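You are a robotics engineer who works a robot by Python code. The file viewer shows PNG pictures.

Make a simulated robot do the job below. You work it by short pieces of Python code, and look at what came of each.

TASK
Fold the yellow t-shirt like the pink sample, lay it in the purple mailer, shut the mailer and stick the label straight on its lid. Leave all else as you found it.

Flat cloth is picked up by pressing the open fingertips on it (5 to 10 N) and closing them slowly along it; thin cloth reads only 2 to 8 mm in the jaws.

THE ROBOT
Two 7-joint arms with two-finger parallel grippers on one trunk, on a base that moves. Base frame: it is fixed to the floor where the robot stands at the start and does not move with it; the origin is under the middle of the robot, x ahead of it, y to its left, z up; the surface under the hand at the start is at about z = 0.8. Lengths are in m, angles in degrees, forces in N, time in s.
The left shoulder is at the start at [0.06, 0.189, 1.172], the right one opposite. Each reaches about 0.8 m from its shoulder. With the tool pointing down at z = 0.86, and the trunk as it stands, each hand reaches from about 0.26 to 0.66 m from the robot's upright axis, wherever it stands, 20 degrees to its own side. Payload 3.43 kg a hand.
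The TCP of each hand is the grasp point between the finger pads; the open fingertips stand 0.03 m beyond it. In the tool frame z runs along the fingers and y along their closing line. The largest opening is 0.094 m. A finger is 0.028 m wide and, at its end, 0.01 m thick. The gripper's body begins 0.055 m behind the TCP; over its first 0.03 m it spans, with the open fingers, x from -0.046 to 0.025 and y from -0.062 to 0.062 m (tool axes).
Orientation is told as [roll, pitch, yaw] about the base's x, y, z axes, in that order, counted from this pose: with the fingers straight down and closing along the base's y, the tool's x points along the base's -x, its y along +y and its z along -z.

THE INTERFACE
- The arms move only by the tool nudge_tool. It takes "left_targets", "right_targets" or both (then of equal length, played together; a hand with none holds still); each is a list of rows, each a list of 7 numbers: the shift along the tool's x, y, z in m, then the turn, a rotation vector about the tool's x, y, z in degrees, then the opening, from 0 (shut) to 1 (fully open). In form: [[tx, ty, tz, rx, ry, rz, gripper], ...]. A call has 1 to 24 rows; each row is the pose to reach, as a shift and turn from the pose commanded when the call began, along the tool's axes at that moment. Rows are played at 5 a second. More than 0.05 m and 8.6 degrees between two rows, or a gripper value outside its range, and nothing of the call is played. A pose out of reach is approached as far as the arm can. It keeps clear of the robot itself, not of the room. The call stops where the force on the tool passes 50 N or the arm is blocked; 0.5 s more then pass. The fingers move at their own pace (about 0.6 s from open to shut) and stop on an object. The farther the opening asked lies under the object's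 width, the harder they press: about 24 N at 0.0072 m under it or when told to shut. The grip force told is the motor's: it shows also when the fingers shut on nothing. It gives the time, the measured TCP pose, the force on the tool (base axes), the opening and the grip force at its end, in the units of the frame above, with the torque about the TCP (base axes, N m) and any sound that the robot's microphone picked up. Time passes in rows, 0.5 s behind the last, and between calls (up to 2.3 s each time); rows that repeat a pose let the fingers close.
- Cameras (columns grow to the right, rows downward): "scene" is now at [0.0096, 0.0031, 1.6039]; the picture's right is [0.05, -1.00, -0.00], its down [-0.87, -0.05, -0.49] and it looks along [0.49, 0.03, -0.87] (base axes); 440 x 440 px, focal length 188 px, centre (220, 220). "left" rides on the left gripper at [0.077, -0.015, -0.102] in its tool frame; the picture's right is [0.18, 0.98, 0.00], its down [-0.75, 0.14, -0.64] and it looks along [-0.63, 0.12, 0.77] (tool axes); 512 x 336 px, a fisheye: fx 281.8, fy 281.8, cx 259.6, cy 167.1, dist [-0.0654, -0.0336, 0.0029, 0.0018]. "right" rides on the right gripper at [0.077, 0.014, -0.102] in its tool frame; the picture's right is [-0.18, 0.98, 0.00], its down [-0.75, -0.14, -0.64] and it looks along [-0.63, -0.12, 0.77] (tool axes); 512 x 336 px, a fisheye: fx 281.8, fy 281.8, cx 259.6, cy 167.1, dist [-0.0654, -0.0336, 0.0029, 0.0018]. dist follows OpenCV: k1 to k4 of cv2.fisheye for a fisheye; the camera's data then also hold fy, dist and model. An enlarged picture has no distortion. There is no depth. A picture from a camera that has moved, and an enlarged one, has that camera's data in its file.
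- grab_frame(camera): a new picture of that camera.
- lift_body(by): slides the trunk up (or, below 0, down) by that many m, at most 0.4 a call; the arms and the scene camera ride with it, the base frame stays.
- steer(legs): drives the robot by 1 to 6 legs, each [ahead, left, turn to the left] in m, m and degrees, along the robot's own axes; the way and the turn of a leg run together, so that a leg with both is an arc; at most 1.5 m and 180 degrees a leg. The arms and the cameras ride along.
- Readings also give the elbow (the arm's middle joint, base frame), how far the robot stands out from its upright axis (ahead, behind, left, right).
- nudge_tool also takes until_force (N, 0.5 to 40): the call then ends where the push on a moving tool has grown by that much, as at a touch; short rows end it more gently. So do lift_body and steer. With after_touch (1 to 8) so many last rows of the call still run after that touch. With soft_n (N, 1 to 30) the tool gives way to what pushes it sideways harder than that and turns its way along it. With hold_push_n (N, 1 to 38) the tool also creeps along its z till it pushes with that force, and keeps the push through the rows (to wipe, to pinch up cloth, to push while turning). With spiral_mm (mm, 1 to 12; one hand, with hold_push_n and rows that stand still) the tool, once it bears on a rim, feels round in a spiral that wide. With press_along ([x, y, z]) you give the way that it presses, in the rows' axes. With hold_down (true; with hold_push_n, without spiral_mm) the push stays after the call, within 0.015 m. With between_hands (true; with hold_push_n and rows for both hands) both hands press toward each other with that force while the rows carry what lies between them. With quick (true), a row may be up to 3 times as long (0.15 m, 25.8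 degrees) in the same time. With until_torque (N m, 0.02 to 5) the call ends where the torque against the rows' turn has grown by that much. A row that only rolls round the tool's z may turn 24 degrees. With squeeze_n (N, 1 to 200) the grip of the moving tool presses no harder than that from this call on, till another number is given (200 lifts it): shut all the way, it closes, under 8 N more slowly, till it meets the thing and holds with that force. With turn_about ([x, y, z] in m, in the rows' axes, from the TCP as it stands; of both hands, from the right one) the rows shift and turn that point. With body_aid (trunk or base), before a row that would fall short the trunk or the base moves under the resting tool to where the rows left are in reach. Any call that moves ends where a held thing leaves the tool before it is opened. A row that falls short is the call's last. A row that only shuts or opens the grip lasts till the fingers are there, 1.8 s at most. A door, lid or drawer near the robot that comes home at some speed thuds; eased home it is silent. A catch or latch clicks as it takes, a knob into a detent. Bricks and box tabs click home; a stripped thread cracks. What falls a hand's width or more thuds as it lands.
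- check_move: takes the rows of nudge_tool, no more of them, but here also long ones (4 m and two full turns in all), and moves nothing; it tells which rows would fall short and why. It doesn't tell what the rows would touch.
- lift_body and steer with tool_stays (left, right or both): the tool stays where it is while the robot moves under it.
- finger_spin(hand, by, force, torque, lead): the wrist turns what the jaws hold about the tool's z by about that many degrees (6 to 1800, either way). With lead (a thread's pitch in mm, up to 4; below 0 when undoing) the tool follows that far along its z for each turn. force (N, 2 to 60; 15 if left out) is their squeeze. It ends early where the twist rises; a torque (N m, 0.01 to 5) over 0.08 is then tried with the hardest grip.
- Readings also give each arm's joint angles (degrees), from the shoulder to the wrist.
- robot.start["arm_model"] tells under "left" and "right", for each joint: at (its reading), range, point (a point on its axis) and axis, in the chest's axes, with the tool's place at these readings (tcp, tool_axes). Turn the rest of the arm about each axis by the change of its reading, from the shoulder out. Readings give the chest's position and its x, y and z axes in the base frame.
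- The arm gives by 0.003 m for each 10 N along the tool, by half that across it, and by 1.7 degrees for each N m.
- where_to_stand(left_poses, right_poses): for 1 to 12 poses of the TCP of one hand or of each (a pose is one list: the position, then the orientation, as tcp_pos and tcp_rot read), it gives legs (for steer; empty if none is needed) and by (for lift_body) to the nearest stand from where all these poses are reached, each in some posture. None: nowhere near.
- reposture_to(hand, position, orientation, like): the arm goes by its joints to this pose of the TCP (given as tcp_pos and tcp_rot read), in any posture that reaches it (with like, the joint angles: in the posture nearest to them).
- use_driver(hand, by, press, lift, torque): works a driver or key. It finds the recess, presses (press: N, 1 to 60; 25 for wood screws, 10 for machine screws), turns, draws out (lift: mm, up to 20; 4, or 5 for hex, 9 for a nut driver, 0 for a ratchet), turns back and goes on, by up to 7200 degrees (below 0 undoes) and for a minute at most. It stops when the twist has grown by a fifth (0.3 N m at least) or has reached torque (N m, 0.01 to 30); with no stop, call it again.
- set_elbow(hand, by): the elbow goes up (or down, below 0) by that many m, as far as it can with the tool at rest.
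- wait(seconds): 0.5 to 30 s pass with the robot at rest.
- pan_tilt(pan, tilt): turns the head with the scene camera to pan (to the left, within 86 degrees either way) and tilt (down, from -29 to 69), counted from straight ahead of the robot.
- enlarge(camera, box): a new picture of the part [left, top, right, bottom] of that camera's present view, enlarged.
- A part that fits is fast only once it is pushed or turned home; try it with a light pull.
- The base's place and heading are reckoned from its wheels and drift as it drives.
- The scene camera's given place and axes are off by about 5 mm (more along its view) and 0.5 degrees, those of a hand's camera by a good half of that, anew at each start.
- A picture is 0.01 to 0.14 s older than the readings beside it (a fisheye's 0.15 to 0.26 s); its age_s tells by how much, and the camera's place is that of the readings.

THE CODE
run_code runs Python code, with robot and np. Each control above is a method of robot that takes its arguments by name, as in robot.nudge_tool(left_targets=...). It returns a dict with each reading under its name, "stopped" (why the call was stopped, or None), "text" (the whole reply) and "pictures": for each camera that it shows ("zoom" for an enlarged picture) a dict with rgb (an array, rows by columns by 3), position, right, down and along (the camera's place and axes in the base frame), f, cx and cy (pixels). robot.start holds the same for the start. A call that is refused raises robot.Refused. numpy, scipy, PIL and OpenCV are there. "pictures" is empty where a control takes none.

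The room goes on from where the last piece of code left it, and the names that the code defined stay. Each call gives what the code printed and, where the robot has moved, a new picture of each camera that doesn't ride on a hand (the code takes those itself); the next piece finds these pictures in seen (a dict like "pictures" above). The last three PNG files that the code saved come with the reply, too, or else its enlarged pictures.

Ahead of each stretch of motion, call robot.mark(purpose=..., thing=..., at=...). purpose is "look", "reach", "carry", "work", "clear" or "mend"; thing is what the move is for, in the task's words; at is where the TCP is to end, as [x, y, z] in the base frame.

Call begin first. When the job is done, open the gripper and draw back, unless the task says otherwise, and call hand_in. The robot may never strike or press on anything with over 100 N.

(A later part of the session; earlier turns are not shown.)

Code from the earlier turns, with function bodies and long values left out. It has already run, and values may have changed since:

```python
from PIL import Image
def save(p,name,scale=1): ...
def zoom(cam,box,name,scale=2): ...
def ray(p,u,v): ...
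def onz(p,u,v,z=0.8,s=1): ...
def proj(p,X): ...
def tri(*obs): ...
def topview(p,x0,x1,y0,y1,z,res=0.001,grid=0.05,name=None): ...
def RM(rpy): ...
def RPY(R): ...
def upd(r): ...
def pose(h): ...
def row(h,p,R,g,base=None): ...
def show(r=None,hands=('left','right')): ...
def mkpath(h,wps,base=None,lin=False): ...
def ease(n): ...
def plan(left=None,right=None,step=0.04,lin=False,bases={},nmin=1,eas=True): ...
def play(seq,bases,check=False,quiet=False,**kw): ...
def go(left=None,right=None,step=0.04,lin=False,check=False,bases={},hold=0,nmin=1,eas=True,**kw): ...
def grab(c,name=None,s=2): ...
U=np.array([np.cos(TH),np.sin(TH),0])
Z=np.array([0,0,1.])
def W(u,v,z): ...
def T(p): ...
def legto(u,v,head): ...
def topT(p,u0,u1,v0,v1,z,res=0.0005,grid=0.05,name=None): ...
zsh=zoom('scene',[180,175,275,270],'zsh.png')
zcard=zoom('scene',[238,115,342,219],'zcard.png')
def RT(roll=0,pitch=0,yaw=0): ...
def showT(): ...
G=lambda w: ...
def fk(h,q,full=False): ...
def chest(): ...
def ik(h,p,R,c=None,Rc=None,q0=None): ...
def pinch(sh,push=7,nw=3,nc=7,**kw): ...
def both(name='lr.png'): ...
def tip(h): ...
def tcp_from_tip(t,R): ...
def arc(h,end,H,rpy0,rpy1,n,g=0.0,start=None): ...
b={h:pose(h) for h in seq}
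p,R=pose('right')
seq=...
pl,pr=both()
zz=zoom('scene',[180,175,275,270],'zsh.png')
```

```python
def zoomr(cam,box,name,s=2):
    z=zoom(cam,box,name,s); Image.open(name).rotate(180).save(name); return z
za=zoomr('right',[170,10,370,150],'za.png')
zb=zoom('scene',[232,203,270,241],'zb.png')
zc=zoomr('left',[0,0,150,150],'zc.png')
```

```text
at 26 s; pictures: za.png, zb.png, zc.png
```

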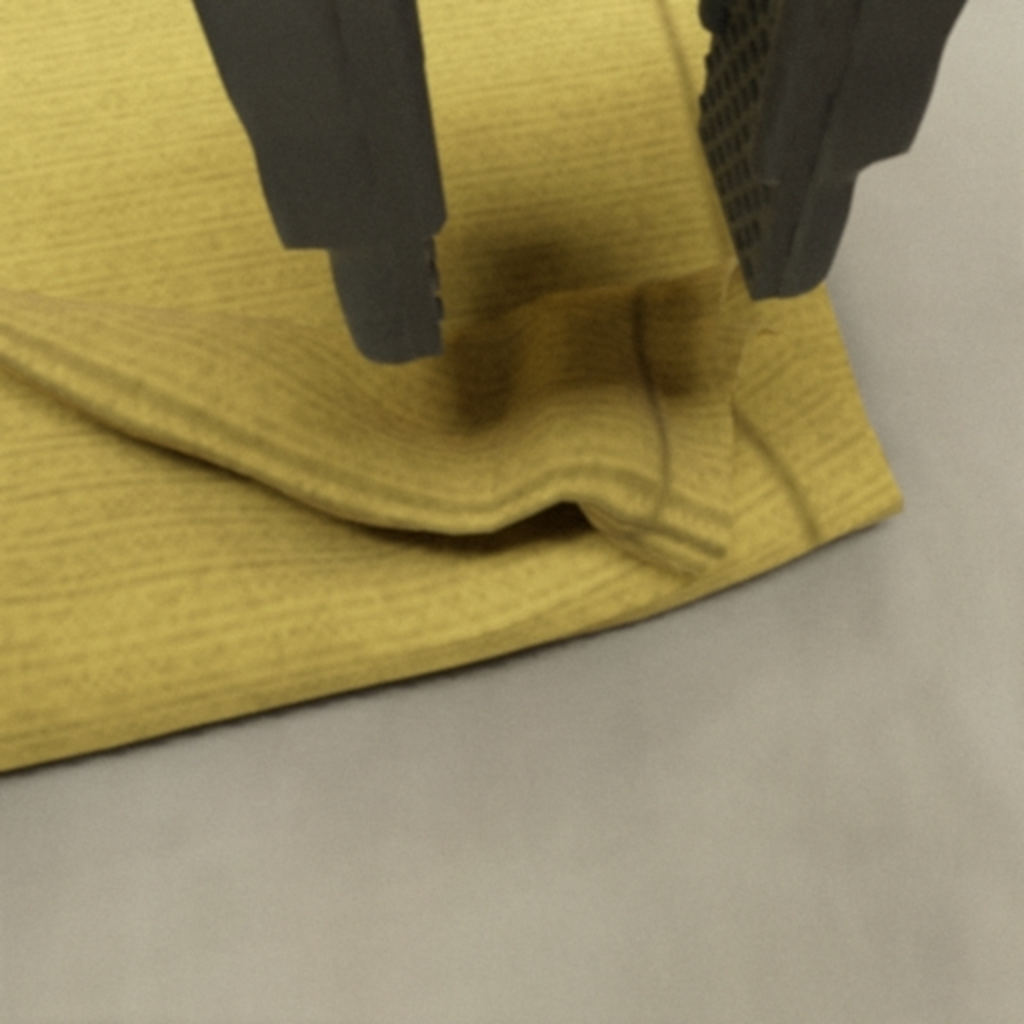

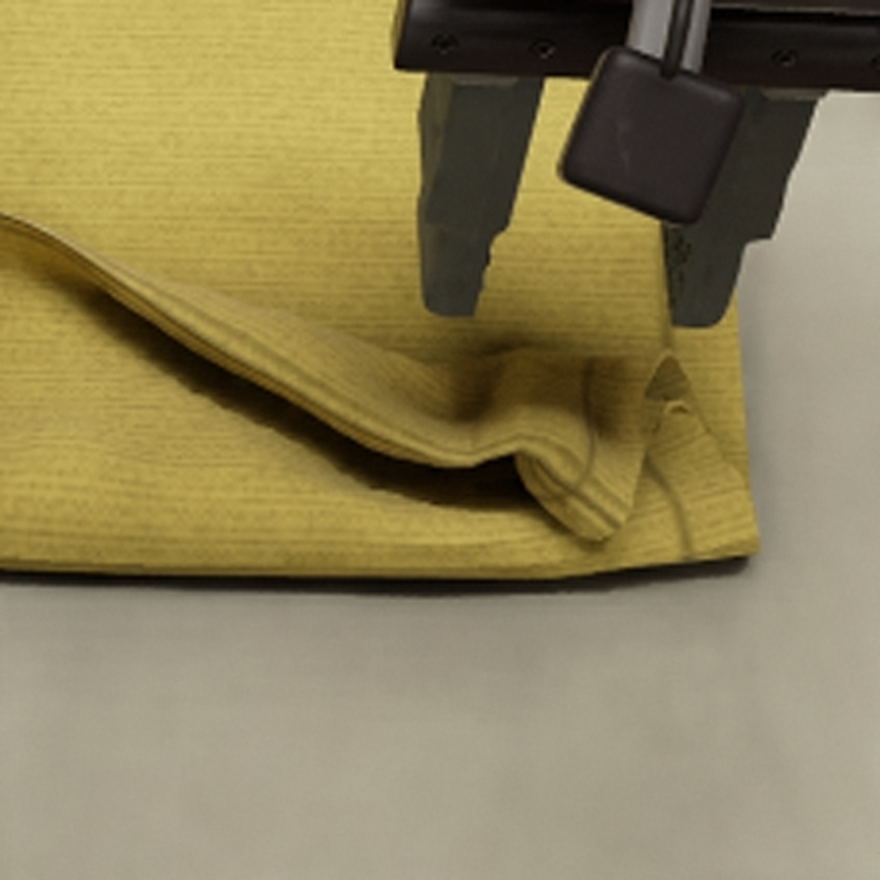

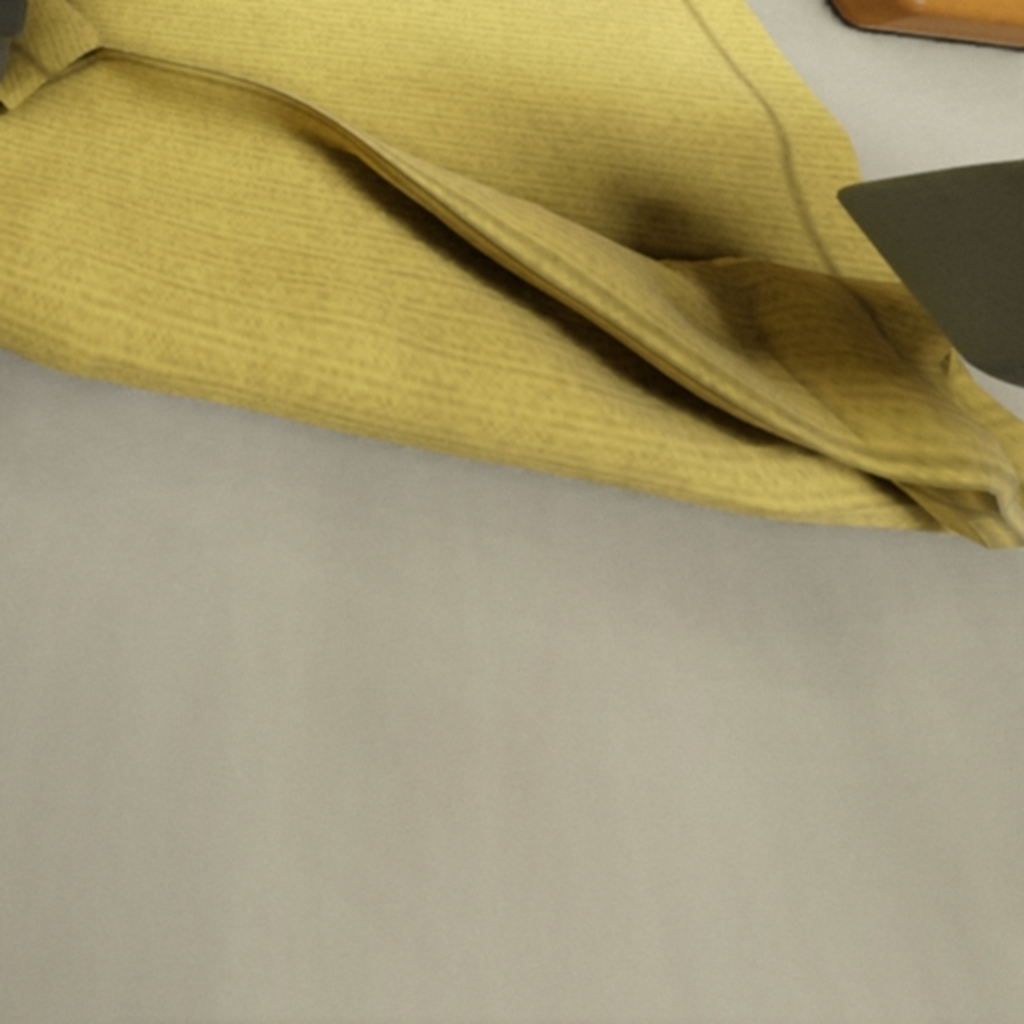

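```python
def ur(z,x,y,s=2): H,Wd=z['rgb'].shape[:2]; return (z,Wd*s-1-x,H*s-1-y,s)
for n,a,b in [('peak',(570,500),(515,452)),('edge',(485,532),(462,466)),('corner',(700,575),(600,541)),('foldcorner',(902,510),(758,553)),('upfold',(735,262),(668,352))]:
    X,e=tri(ur(za,*a),(zb,*b,2)); print(n,T(X),e)
for n,a,b in [('peak',(570,500),(998,492)),('edge',(485,532),(905,482))]:
    X,e=tri(ur(za,*a),ur(zc,*b)); print(n,T(X),e)
print('sign top',T(tri((zcard,313,623,2),ur(pr,1535-(1340-0)-0,0,1.5))[0]) if False else '')
for zt in (0.87,0.88,0.89,0.90): print(zt,T(onz(zcard,313,623,zt,2)))
print(T(onz(zcard,276,732,0.82,2)),T(onz(zcard,270,772,0.803,2)))
```

```text
peak [0.3945 0.283  0.8008] [0.0003, 0.0003]
edge [0.3909 0.296  0.802 ] [0.0016, 0.0016]
corner [0.3812 0.2629 0.7881] [0.0008, 0.0008]
foldcorner [0.3852 0.2255 0.7817] [0.0036, 0.0036]
upfold [0.4504 0.2357 0.7524] [0.0037, 0.0037]
peak [0.3826 0.2857 0.8381] [0.0032, 0.0032]
edge [0.381  0.2977 0.836 ] [0.0032, 0.0032]
sign top 
0.87 [0.5509 0.1862 0.87  ]
0.88 [0.5427 0.1894 0.88  ]
0.89 [0.5345 0.1926 0.89  ]
0.9 [0.5263 0.1958 0.9   ]
[0.5079 0.1991 0.82  ] [0.4905 0.2001 0.803 ]
at 26 s; pictures: none, as the robot has not moved
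```

```python
def onzr(z,x,y,zz,s=2): q=ur(z,x,y,s); return T(onz(q[0],q[1],q[2],zz,s))
for n,a,zz_ in [('peak',(570,500),0.833),('edge',(485,532),0.83),('edge2',(300,495),0.83),('edge3',(100,420),0.83),('corner',(700,575),0.82),('foldcorner',(902,510),0.81),('fold',(500,655),0.81),('fold',(50,760),0.81),('upfold',(735,262),0.82),('upfold2',(540,298),0.82),('upfold3',(300,325),0.82)]:
    print(n,onzr(za,*a,zz_))
for yw in (-90,90):
    go(right=[(W(0.395,0.287,0.885),RT(0,0,yw*0.8),G(0.07)),(W(0.395,0.287,0.846),RT(0,0,yw),G(0.07))],check=True)
```

```text
peak [0.387  0.2847 0.833 ]
edge [0.3855 0.2971 0.83  ]
edge2 [0.3953 0.3224 0.83  ]
edge3 [0.4113 0.3508 0.83  ]
corner [0.3761 0.267  0.82  ]
foldcorner [0.3813 0.2312 0.81  ]
fold [0.3723 0.2976 0.81  ]
fold [0.3706 0.3623 0.81  ]
upfold [0.4235 0.249  0.82  ]
upfold2 [0.4229 0.2829 0.82  ]
upfold3 [0.4252 0.3225 0.82  ]
check 15 rows: every row is in reach
check 15 rows: every row is in reach
at 26 s; pictures: scene
```

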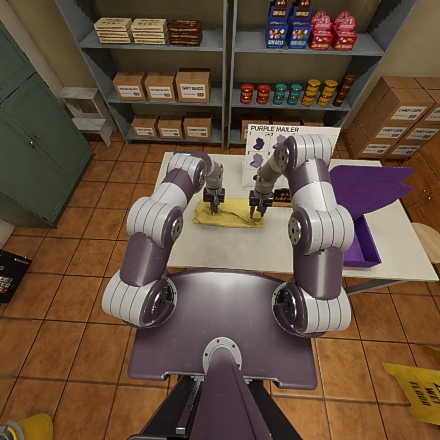

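```python
robot.mark(purpose='mend',thing='yellow t-shirt, curled hem corner',at=W(0.403,0.292,0.846).tolist())
go(right=[(W(0.405,0.290,0.887),RT(0,0,-75),G(0.067)),(W(0.403,0.292,0.862),RT(0,0,-90),G(0.067)),(W(0.403,0.292,0.846),RT(0,0,-90),G(0.067))]); showT()
pl,pr=both()
zb=zoom('scene',[225,196,277,248],'zb.png')
```

```text
t 29.4 stopped: None
  right [0.3561, 0.3481, 0.8452] [-0.4, -0.2, -81.7] F [0.1, 0.0, 0.2] gap 0.0665 gf 0.0 q [-8.4, 51.1, 18.8, 91.0, -0.5, 19.4, 99.3]
  txt: ["right joints allow a turn about the tool's z of: [70.0, -270.0]"]
  left uvz [0.4426 0.486  0.8512] rpyT [ 0.2 12.2  0. ]
  right uvz [0.4031 0.2923 0.8452] rpyT [ -0.4  -0.2 -90.1]
at 29 s; pictures: scene, lr.png, zb.png
```

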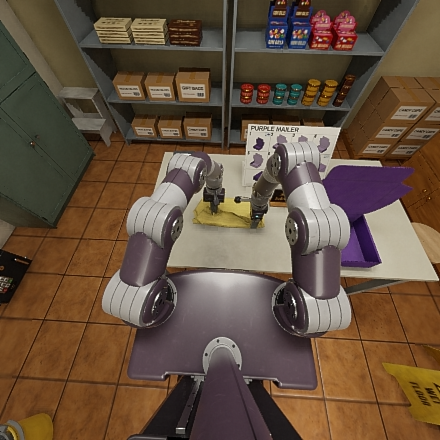

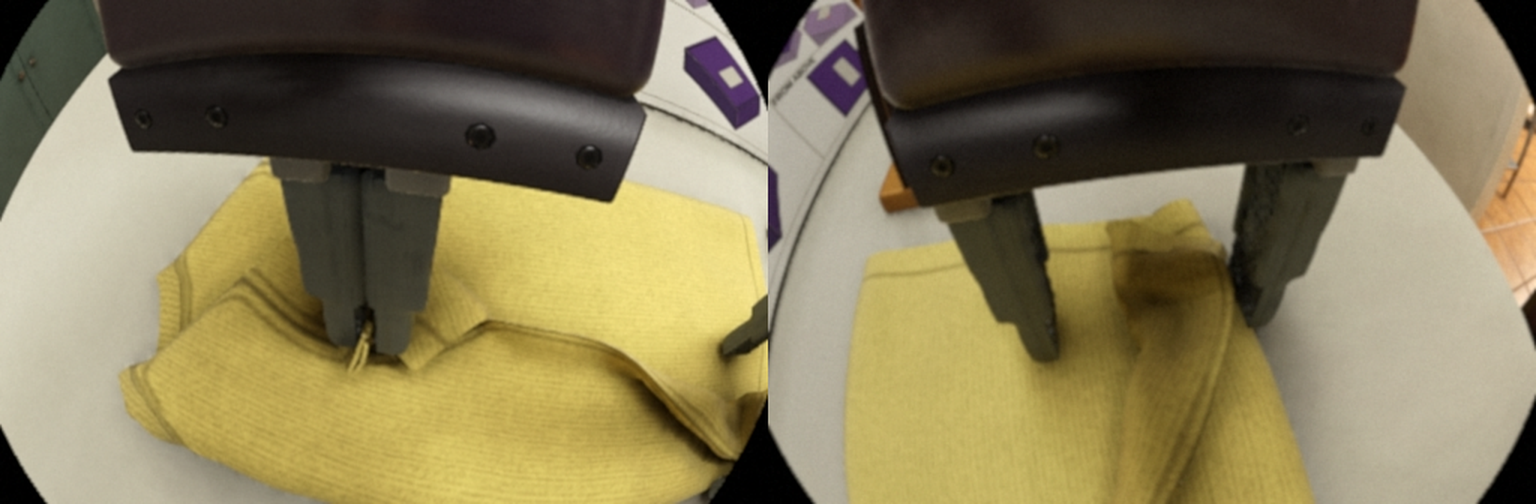

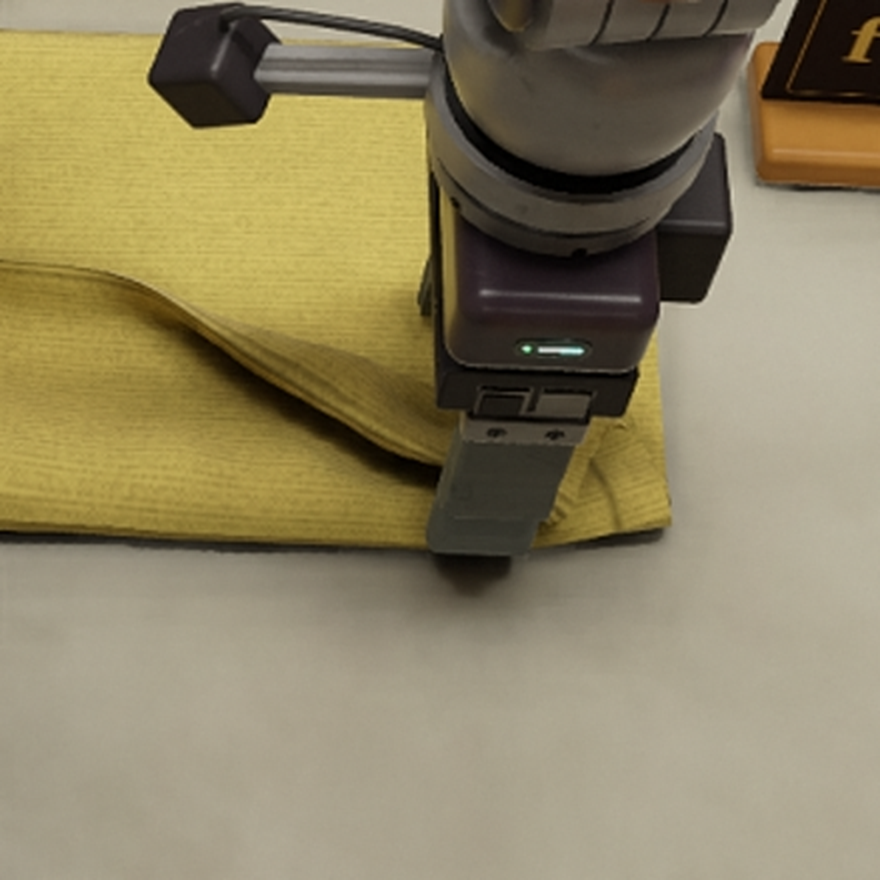

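```python
R=RT(0,0,-90)
seq={'right':[(W(0.403+0.012*f,0.292,0.8485),R,G(0.067*(1-f))) for f in (0.05,0.17,0.32,0.47,0.62,0.77,0.9,1,1)]}
play(seq,{'right':pose('right')})
pl,pr=both()
zb=zoom('scene',[225,196,277,248],'zb.png')
```

```text
t 31.3 stopped: None
  right [0.3673, 0.3489, 0.8491] [0.2, -0.1, -81.7] F [0.1, 0.1, 0.5] gap 0.0065 gf 3.1 q [-8.0, 51.6, 17.9, 89.5, -0.5, 20.6, 98.8]
  txt: ["right joints allow a turn about the tool's z of: [70.0, -270.0]"]
at 31 s; pictures: scene, lr.png, zb.png
```

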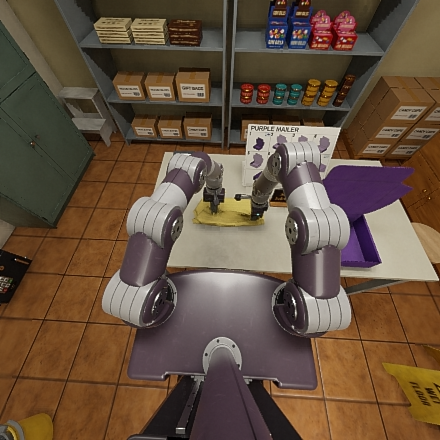

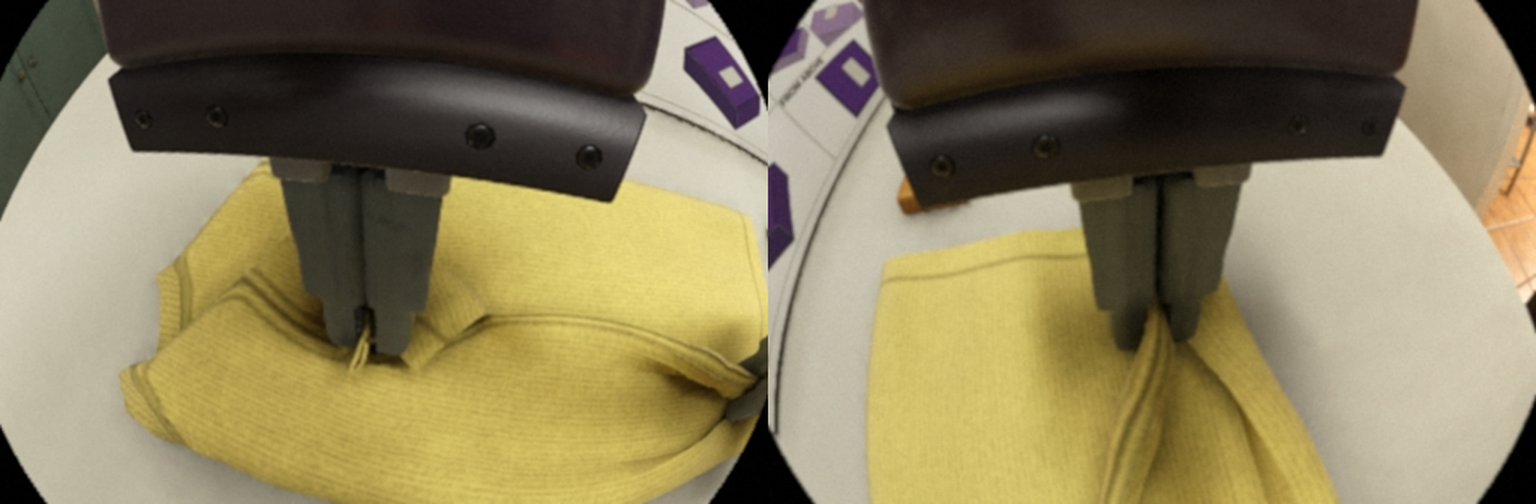

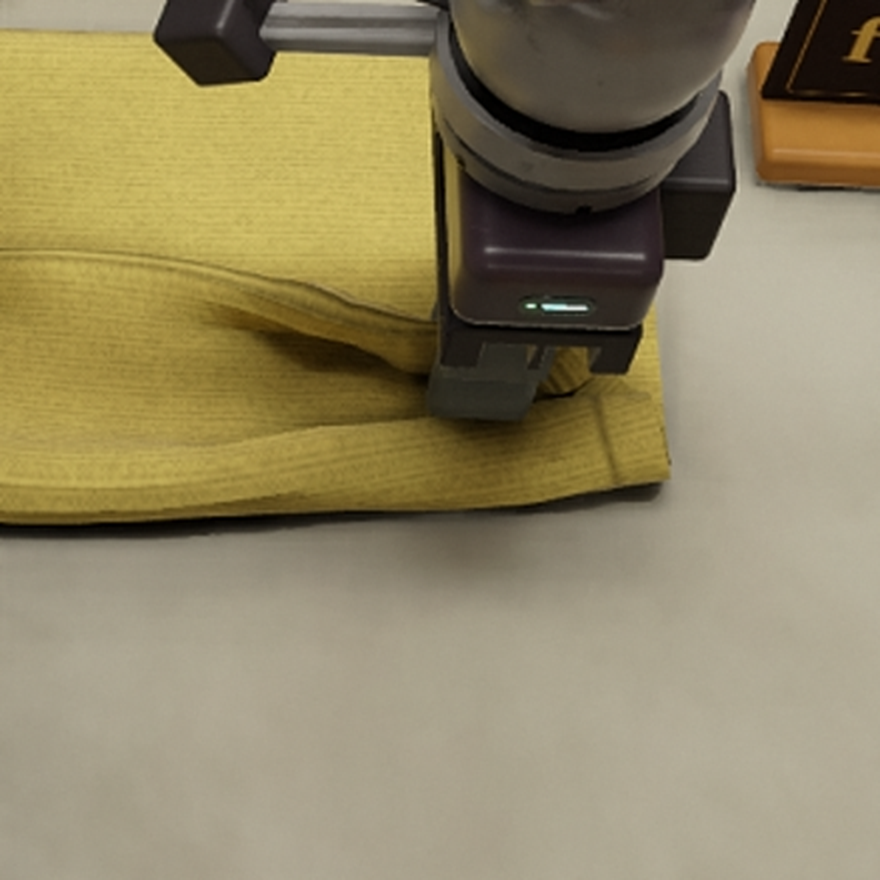

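```python
def tw(u,v,z,rpy,g=None): R=RT(*rpy); return (tcp_from_tip(W(u,v,z),R),R,g)
robot.mark(purpose='mend',thing='yellow t-shirt, near fold too far in',at=W(0.35,0.487,0.915).tolist())
go(left=[tw(0.415,0.487,0.86,(0,12,0)),tw(0.355,0.487,0.885,(0,15,0))],right=[tw(0.395,0.292,0.845,(0,0,-90)),tw(0.352,0.292,0.856,(0,0,-90))],step=0.018); showT()
pl,pr=both()
zz=zoom('scene',[180,175,275,270],'zsh.png')
```

```text
t 33.5 stopped: None
  left [0.2873, 0.5353, 0.9143] [-0.1, 15.0, 8.4] F [0.1, -0.1, 0.3] gap 0.0047 gf 2.8 q [-16.6, 37.3, 32.4, 77.8, 5.9, 46.9, 11.9]
  right [0.3058, 0.3406, 0.8858] [-0.1, -0.1, -81.6] F [-0.2, -0.2, 0.2] gap 0.0065 gf 3.2 q [-9.5, 38.3, 22.7, 104.6, -0.3, 14.4, 100.1]
  txt: ["left joints allow a turn about the tool's z of: [180.0, -160.0]", "right joints allow a turn about the tool's z of: [70.0, -270.0]"]
  left uvz [0.3624 0.4876 0.9143] rpyT [-0.1 15.  -0. ]
  right uvz [0.3523 0.2923 0.8858] rpyT [ -0.1  -0.1 -90. ]
at 34 s; pictures: scene, lr.png, zsh.png
```

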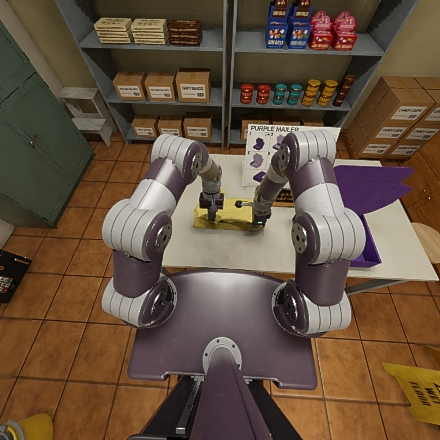

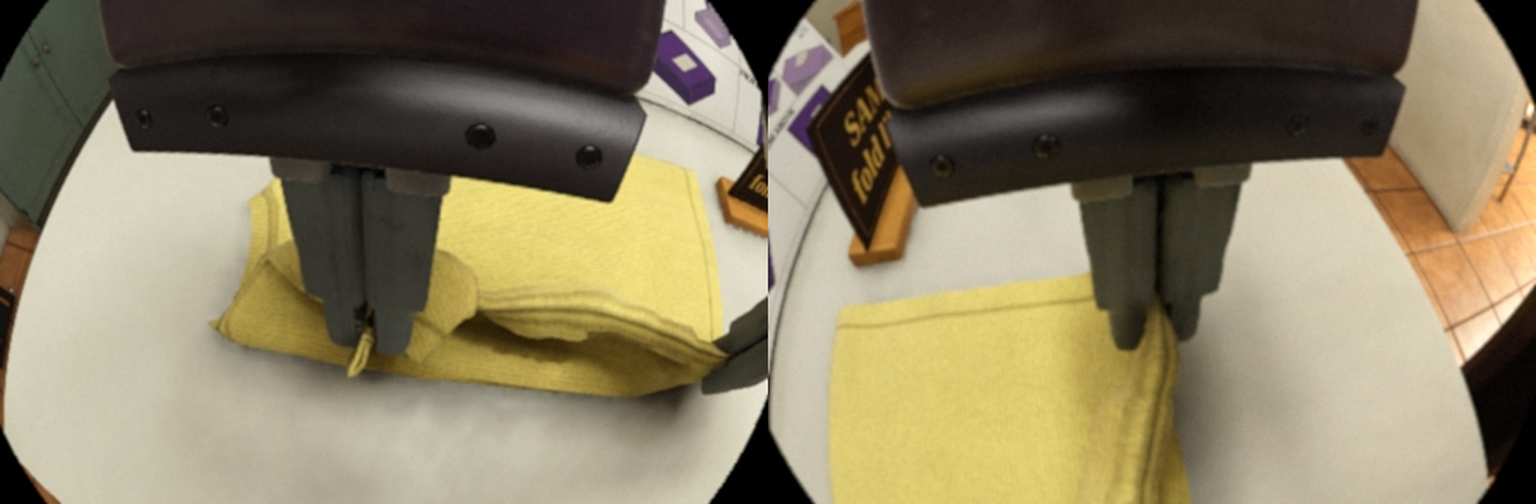

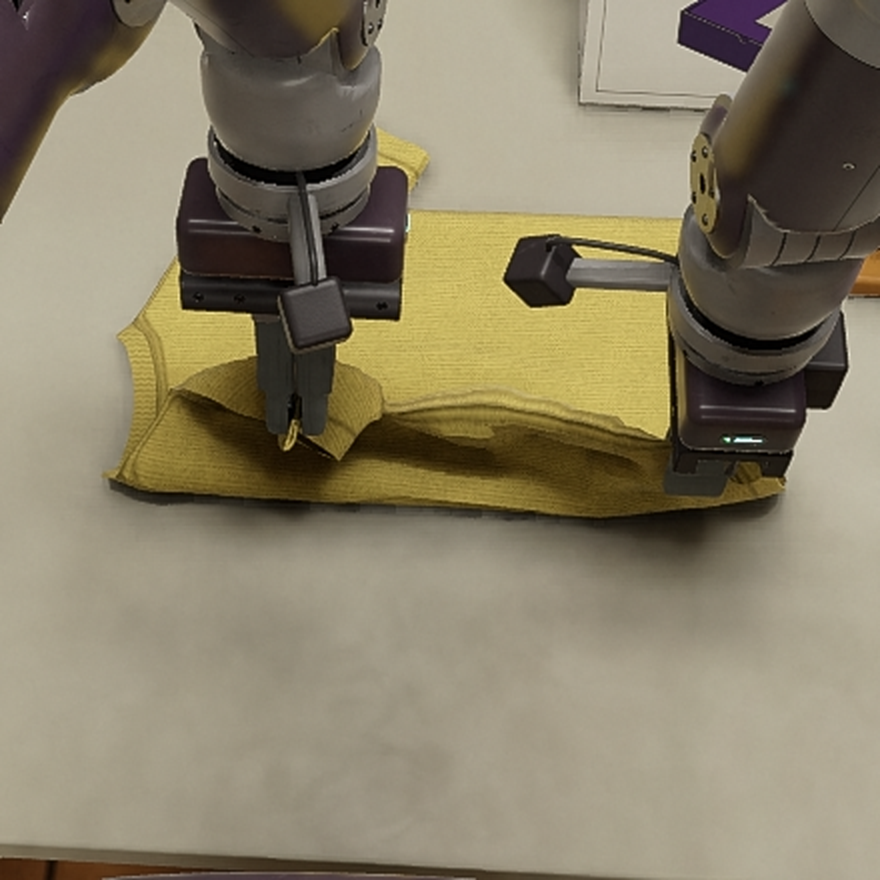

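```python
za=zoomr('left',[0,20,230,190],'za.png')
zb=zoom('scene',[225,200,272,247],'zb.png')
topT(zz,0.25,0.66,0.18,0.68,0.808,grid=0.025,name='tsh.png');
```

```text
at 34 s; pictures: za.png, zb.png, tsh.png
```

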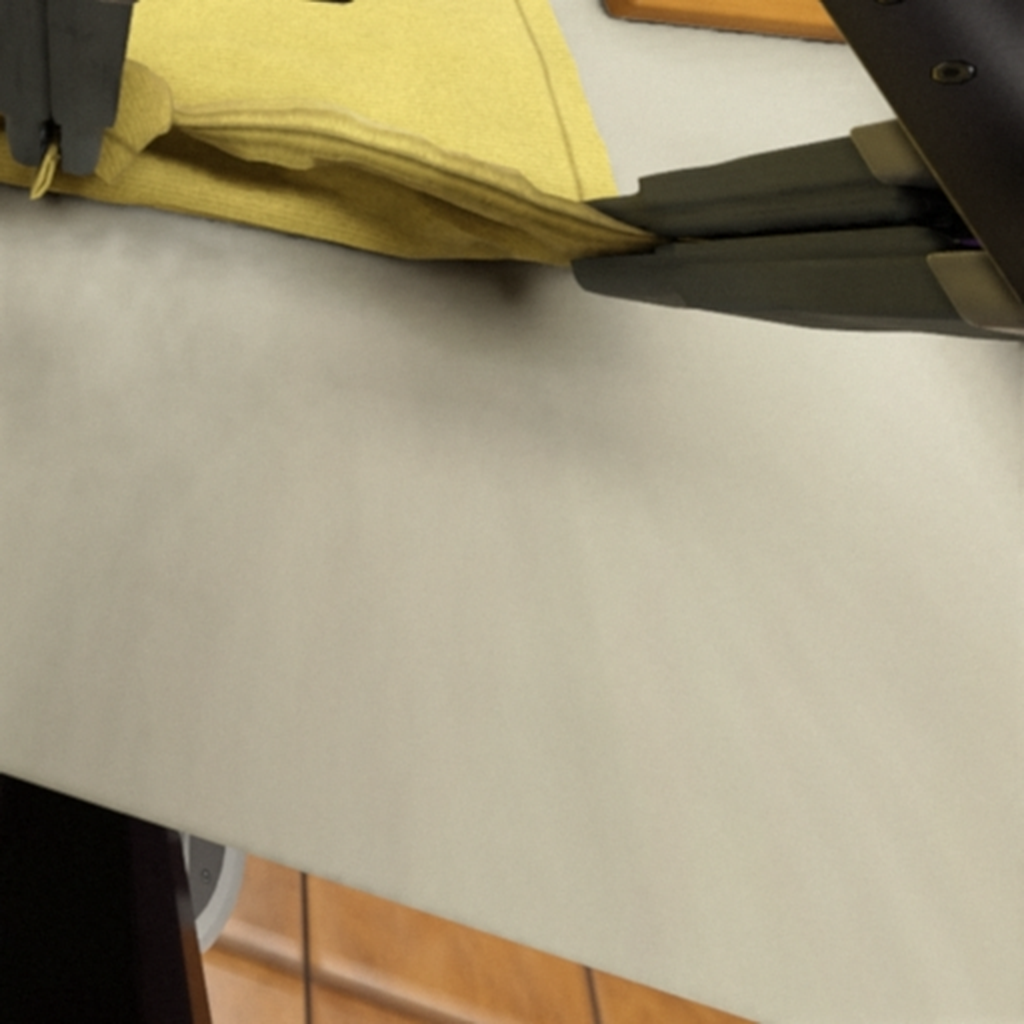

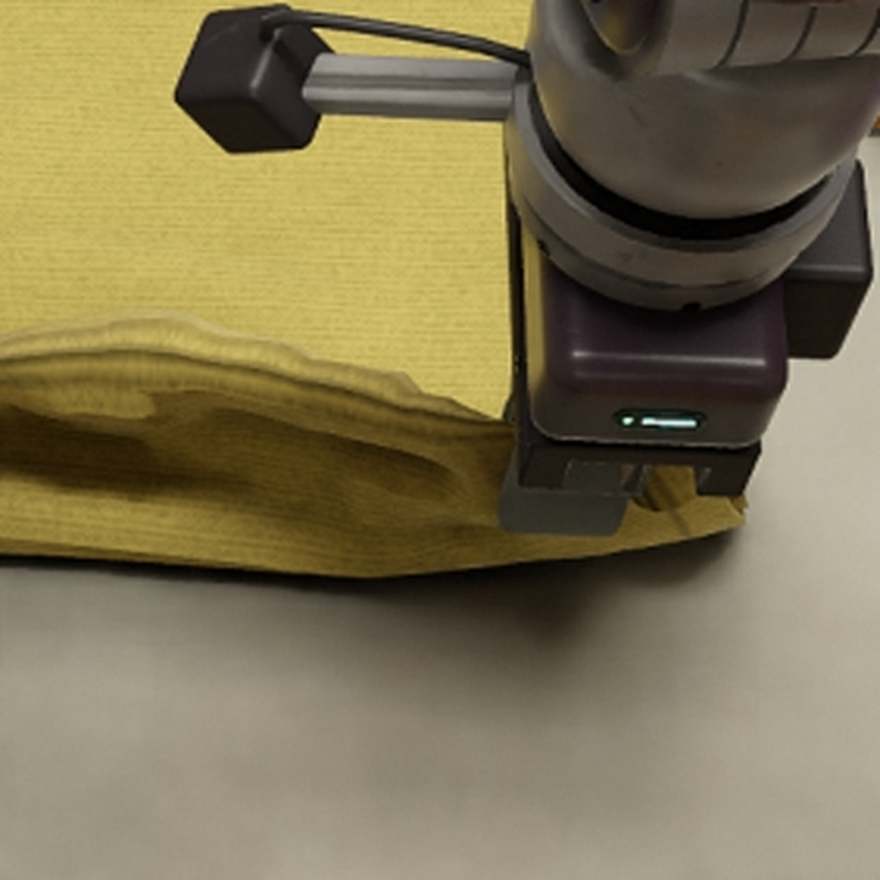

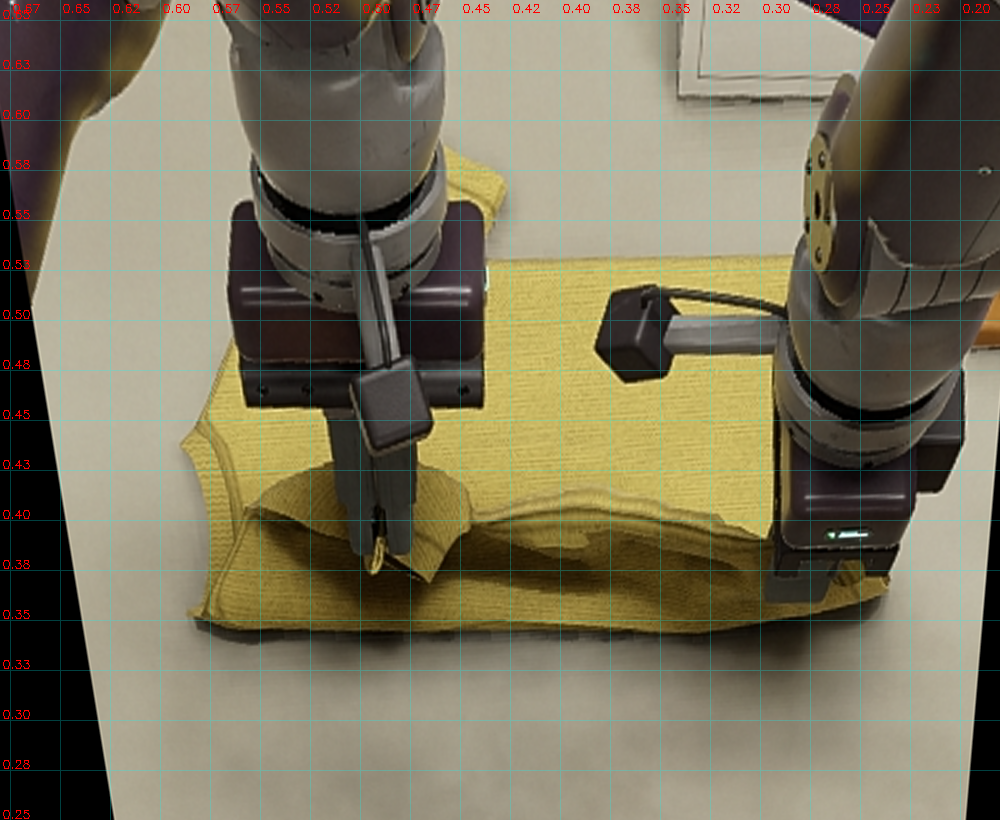

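```python
robot.mark(purpose='mend',thing='yellow t-shirt, lay the near side flat again',at=W(0.212,0.488,0.84).tolist())
go(left=[tw(0.275,0.487,0.868,(0,7,0)),tw(0.212,0.488,0.810,(0,0,0))],right=[tw(0.325,0.292,0.842,(0,0,-90)),tw(0.308,0.292,0.813,(0,0,-90))],step=0.02); showT()
pl,pr=both()
zz=zoom('scene',[180,175,275,270],'zsh.png')
```

```text
t 36.4 stopped: None
  left [0.1387, 0.5133, 0.8393] [0.4, 0.3, 8.5] F [0.1, 0.1, 0.2] gap 0.0047 gf 3.1 q [-30.4, 20.2, 59.9, 101.2, 11.8, -0.9, 18.5]
  right [0.2623, 0.3341, 0.8429] [0.2, 0.0, -81.6] F [0.0, 0.4, 0.0] gap 0.0065 gf 3.6 q [-10.9, 40.6, 29.1, 107.8, -1.5, 2.3, 102.6]
  txt: ["left joints allow a turn about the tool's z of: [360.0, -300.0]", "right joints allow a turn about the tool's z of: [230.0, -360.0]"]
  left uvz [0.2122 0.4875 0.8393] rpyT [0.4 0.3 0.1]
  right uvz [0.3083 0.2922 0.8429] rpyT [  0.2   0.  -90. ]
at 36 s; pictures: scene, lr.png, zsh.png
```

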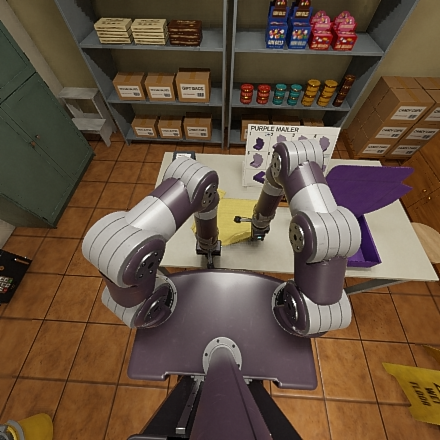

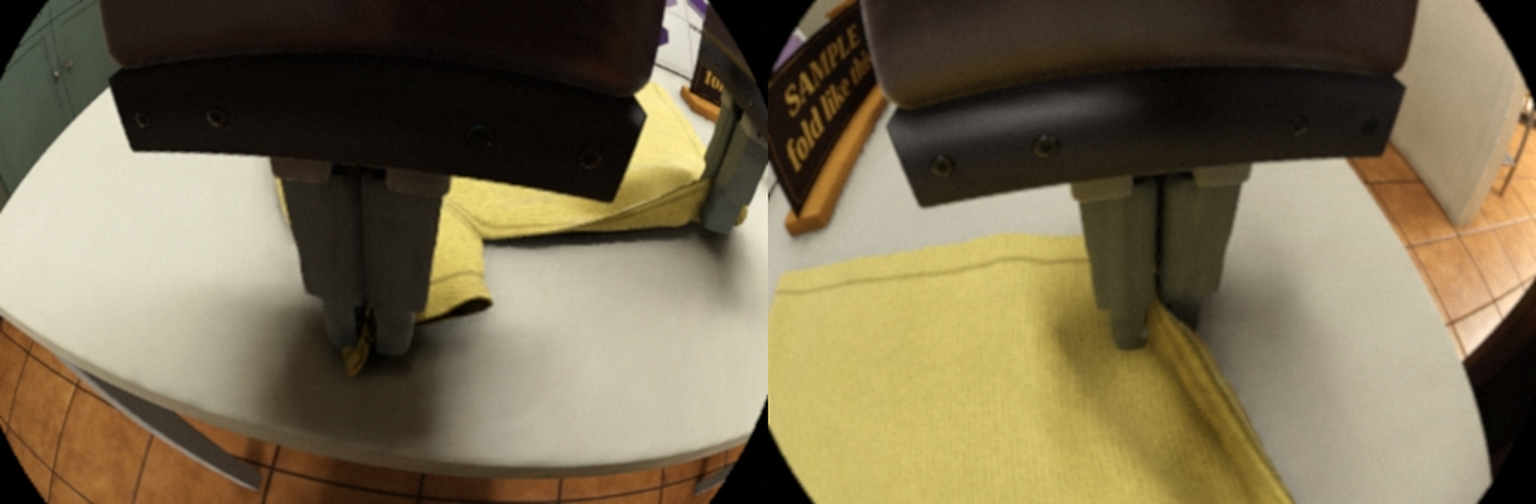

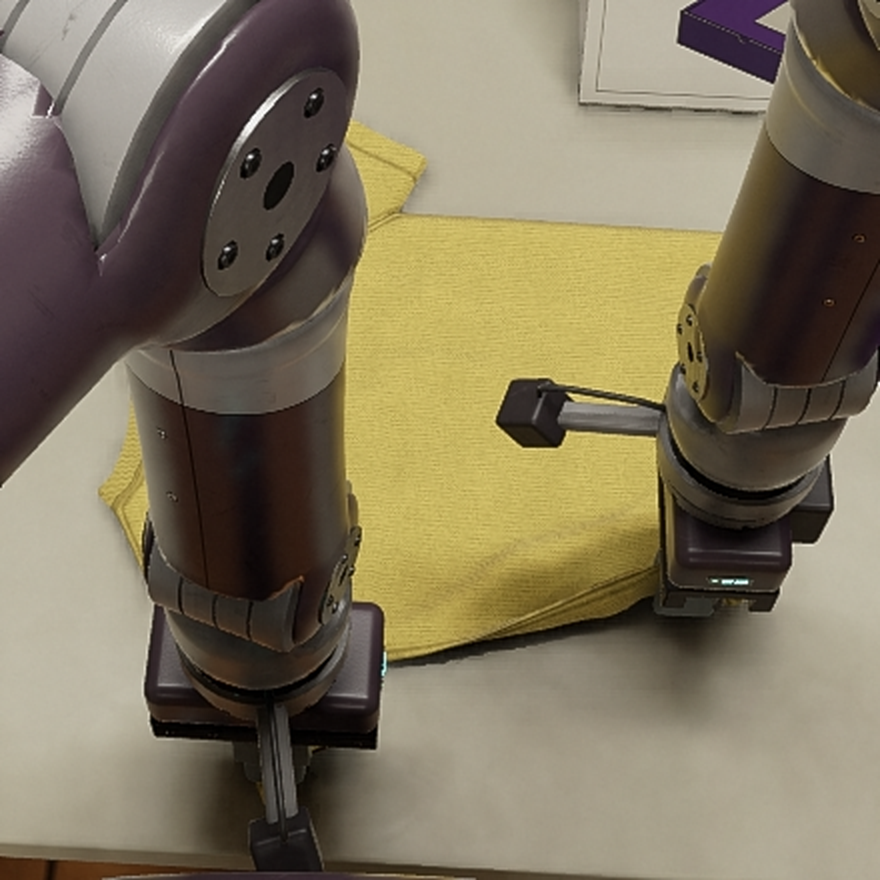

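```python
R=RT(0,0,-90)
Rs=[(W(0.302,0.291,0.8425),R,G(0.02)),(W(0.293,0.289,0.842),R,G(0.032)),(W(0.283,0.287,0.8415),R,G(0.034)),(W(0.271,0.285,0.841),R,G(0.034)),(W(0.259,0.283,0.841),R,G(0.034)),(W(0.247,0.281,0.842),R,G(0.034)),(W(0.238,0.279,0.848),R,G(0.034)),(W(0.236,0.277,0.858),R,G(0.033)),(W(0.243,0.275,0.867),R,G(0.032)),(W(0.254,0.273,0.871),R,G(0.03)),(W(0.263,0.272,0.872),R,G(0.028)),(W(0.268,0.272,0.872),R,G(0.028))]
Ls=[(W(0.212,0.488,0.837),RT(),G(0.012)),(W(0.212,0.489,0.836),RT(),G(0.026)),(W(0.212,0.490,0.836),RT(),G(0.038)),(W(0.212,0.490,0.845),RT(),G(0.040))]
Ls+=[(W(0.212+0.001*i,0.490-0.002*i,0.857+min(i,3)*0.005),RT(0,0,-8*(i+1)+1),G(0.04-0.0015*i)) for i in range(8)]
seq={'left':Ls,'right':Rs}; b={h:pose(h) for h in seq}
play(seq,b,check=True)
play(seq,b); showT()
pl,pr=both()
zz=zoom('scene',[180,175,275,270],'zsh.png')
a=topT(pl,0.15,0.39,0.38,0.62,0.806,res=0.0004,grid=0.02); b=topT(pr,0.15,0.39,0.16,0.40,0.806,res=0.0004,grid=0.02)
Image.fromarray(np.hstack([a,b])).save('t2.png')
```

```text
check 12 rows: every row is in reach
t 39.5 stopped: None
  left [0.1465, 0.5033, 0.8726] [-0.1, -0.3, -54.9] F [0.0, 0.2, 0.2] gap 0.0307 gf 0.1 q [-31.5, 11.7, 59.8, 102.8, 2.3, 5.5, -34.4]
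  right [0.2254, 0.3074, 0.8714] [-0.3, 0.1, -81.6] F [-0.2, 0.0, 0.0] gap 0.0275 gf 0.1 q [-8.0, 32.4, 29.8, 119.2, -5.4, -1.2, 103.6]
  txt: ["left joints allow a turn about the tool's z of: [300.0, -360.0]", "right joints allow a turn about the tool's z of: [230.0, -360.0]"]
  left uvz [0.2185 0.4765 0.8726] rpyT [ -0.1  -0.3 -63.3]
  right uvz [0.2679 0.2712 0.8714] rpyT [ -0.3   0.1 -90. ]
at 39 s; pictures: scene, lr.png, zsh.png, t2.png
```

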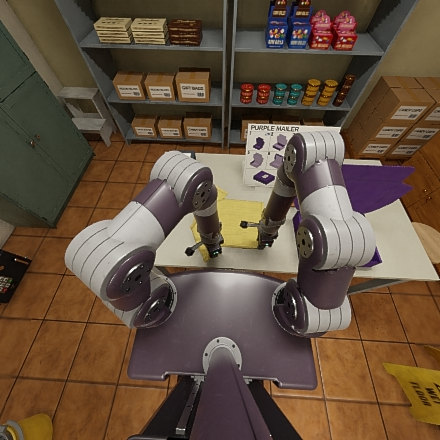

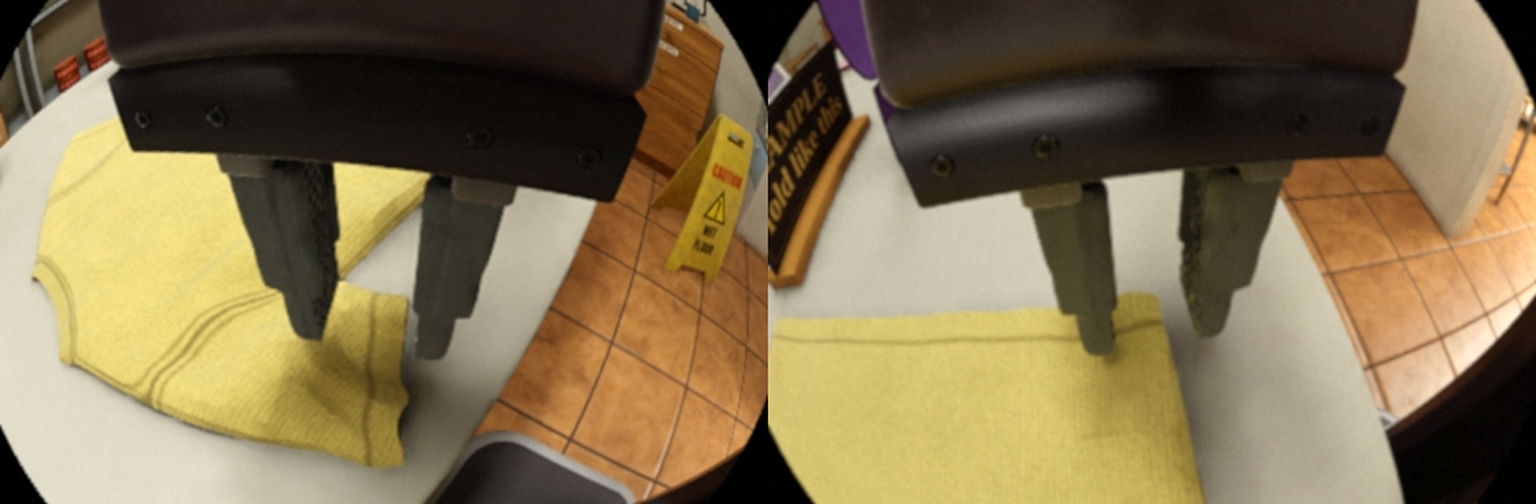

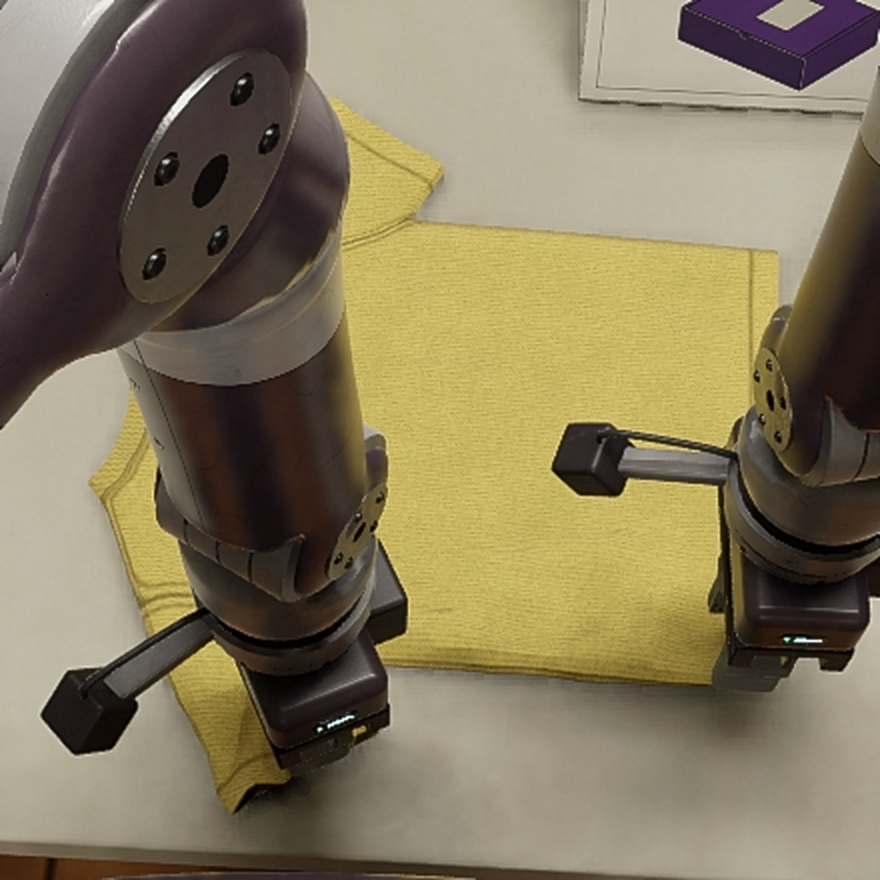

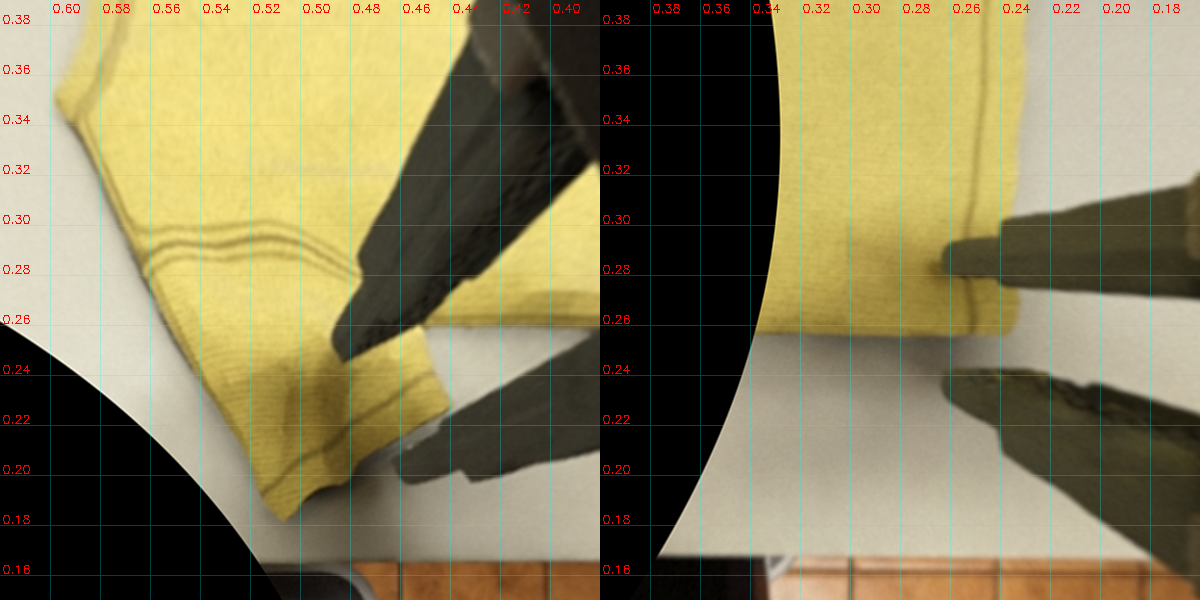

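```python
for n,uv in dict(farhem=(779,252),fararm=(412,222),collarN=(90,484),near1=(390,668),near2=(710,684),slvtip=(232,813),farslv=(443,172)).items(): print(n,T(onz(zz,*uv,0.806,2)))
print('orig')
for n,uv in dict(farhem=(762,211),fararm=(402,193),collarN=(90,463),near1=(374,639),near2=(790,659),slvtip=(243,792),farslv=(430,143)).items(): print(n,T(onz(zsh,*uv,0.806,2)))
topT(zz,0.15,0.66,0.18,0.68,0.806,grid=0.025,name='tsh.png');
```

```text
farhem [0.5113 0.2303 0.806 ]
fararm [0.52   0.4341 0.806 ]
collarN [0.3464 0.5916 0.806 ]
near1 [0.2551 0.4327 0.806 ]
near2 [0.2558 0.2779 0.806 ]
slvtip [0.1795 0.5024 0.806 ]
farslv [0.5558 0.4181 0.806 ]
orig
farhem [0.5391 0.2369 0.806 ]
fararm [0.5402 0.4395 0.806 ]
collarN [0.359  0.5923 0.806 ]
near1 [0.27   0.4401 0.806 ]
near2 [0.2711 0.2373 0.806 ]
slvtip [0.19   0.4971 0.806 ]
farslv [0.5766 0.4251 0.806 ]
at 39 s; pictures: tsh.png
```

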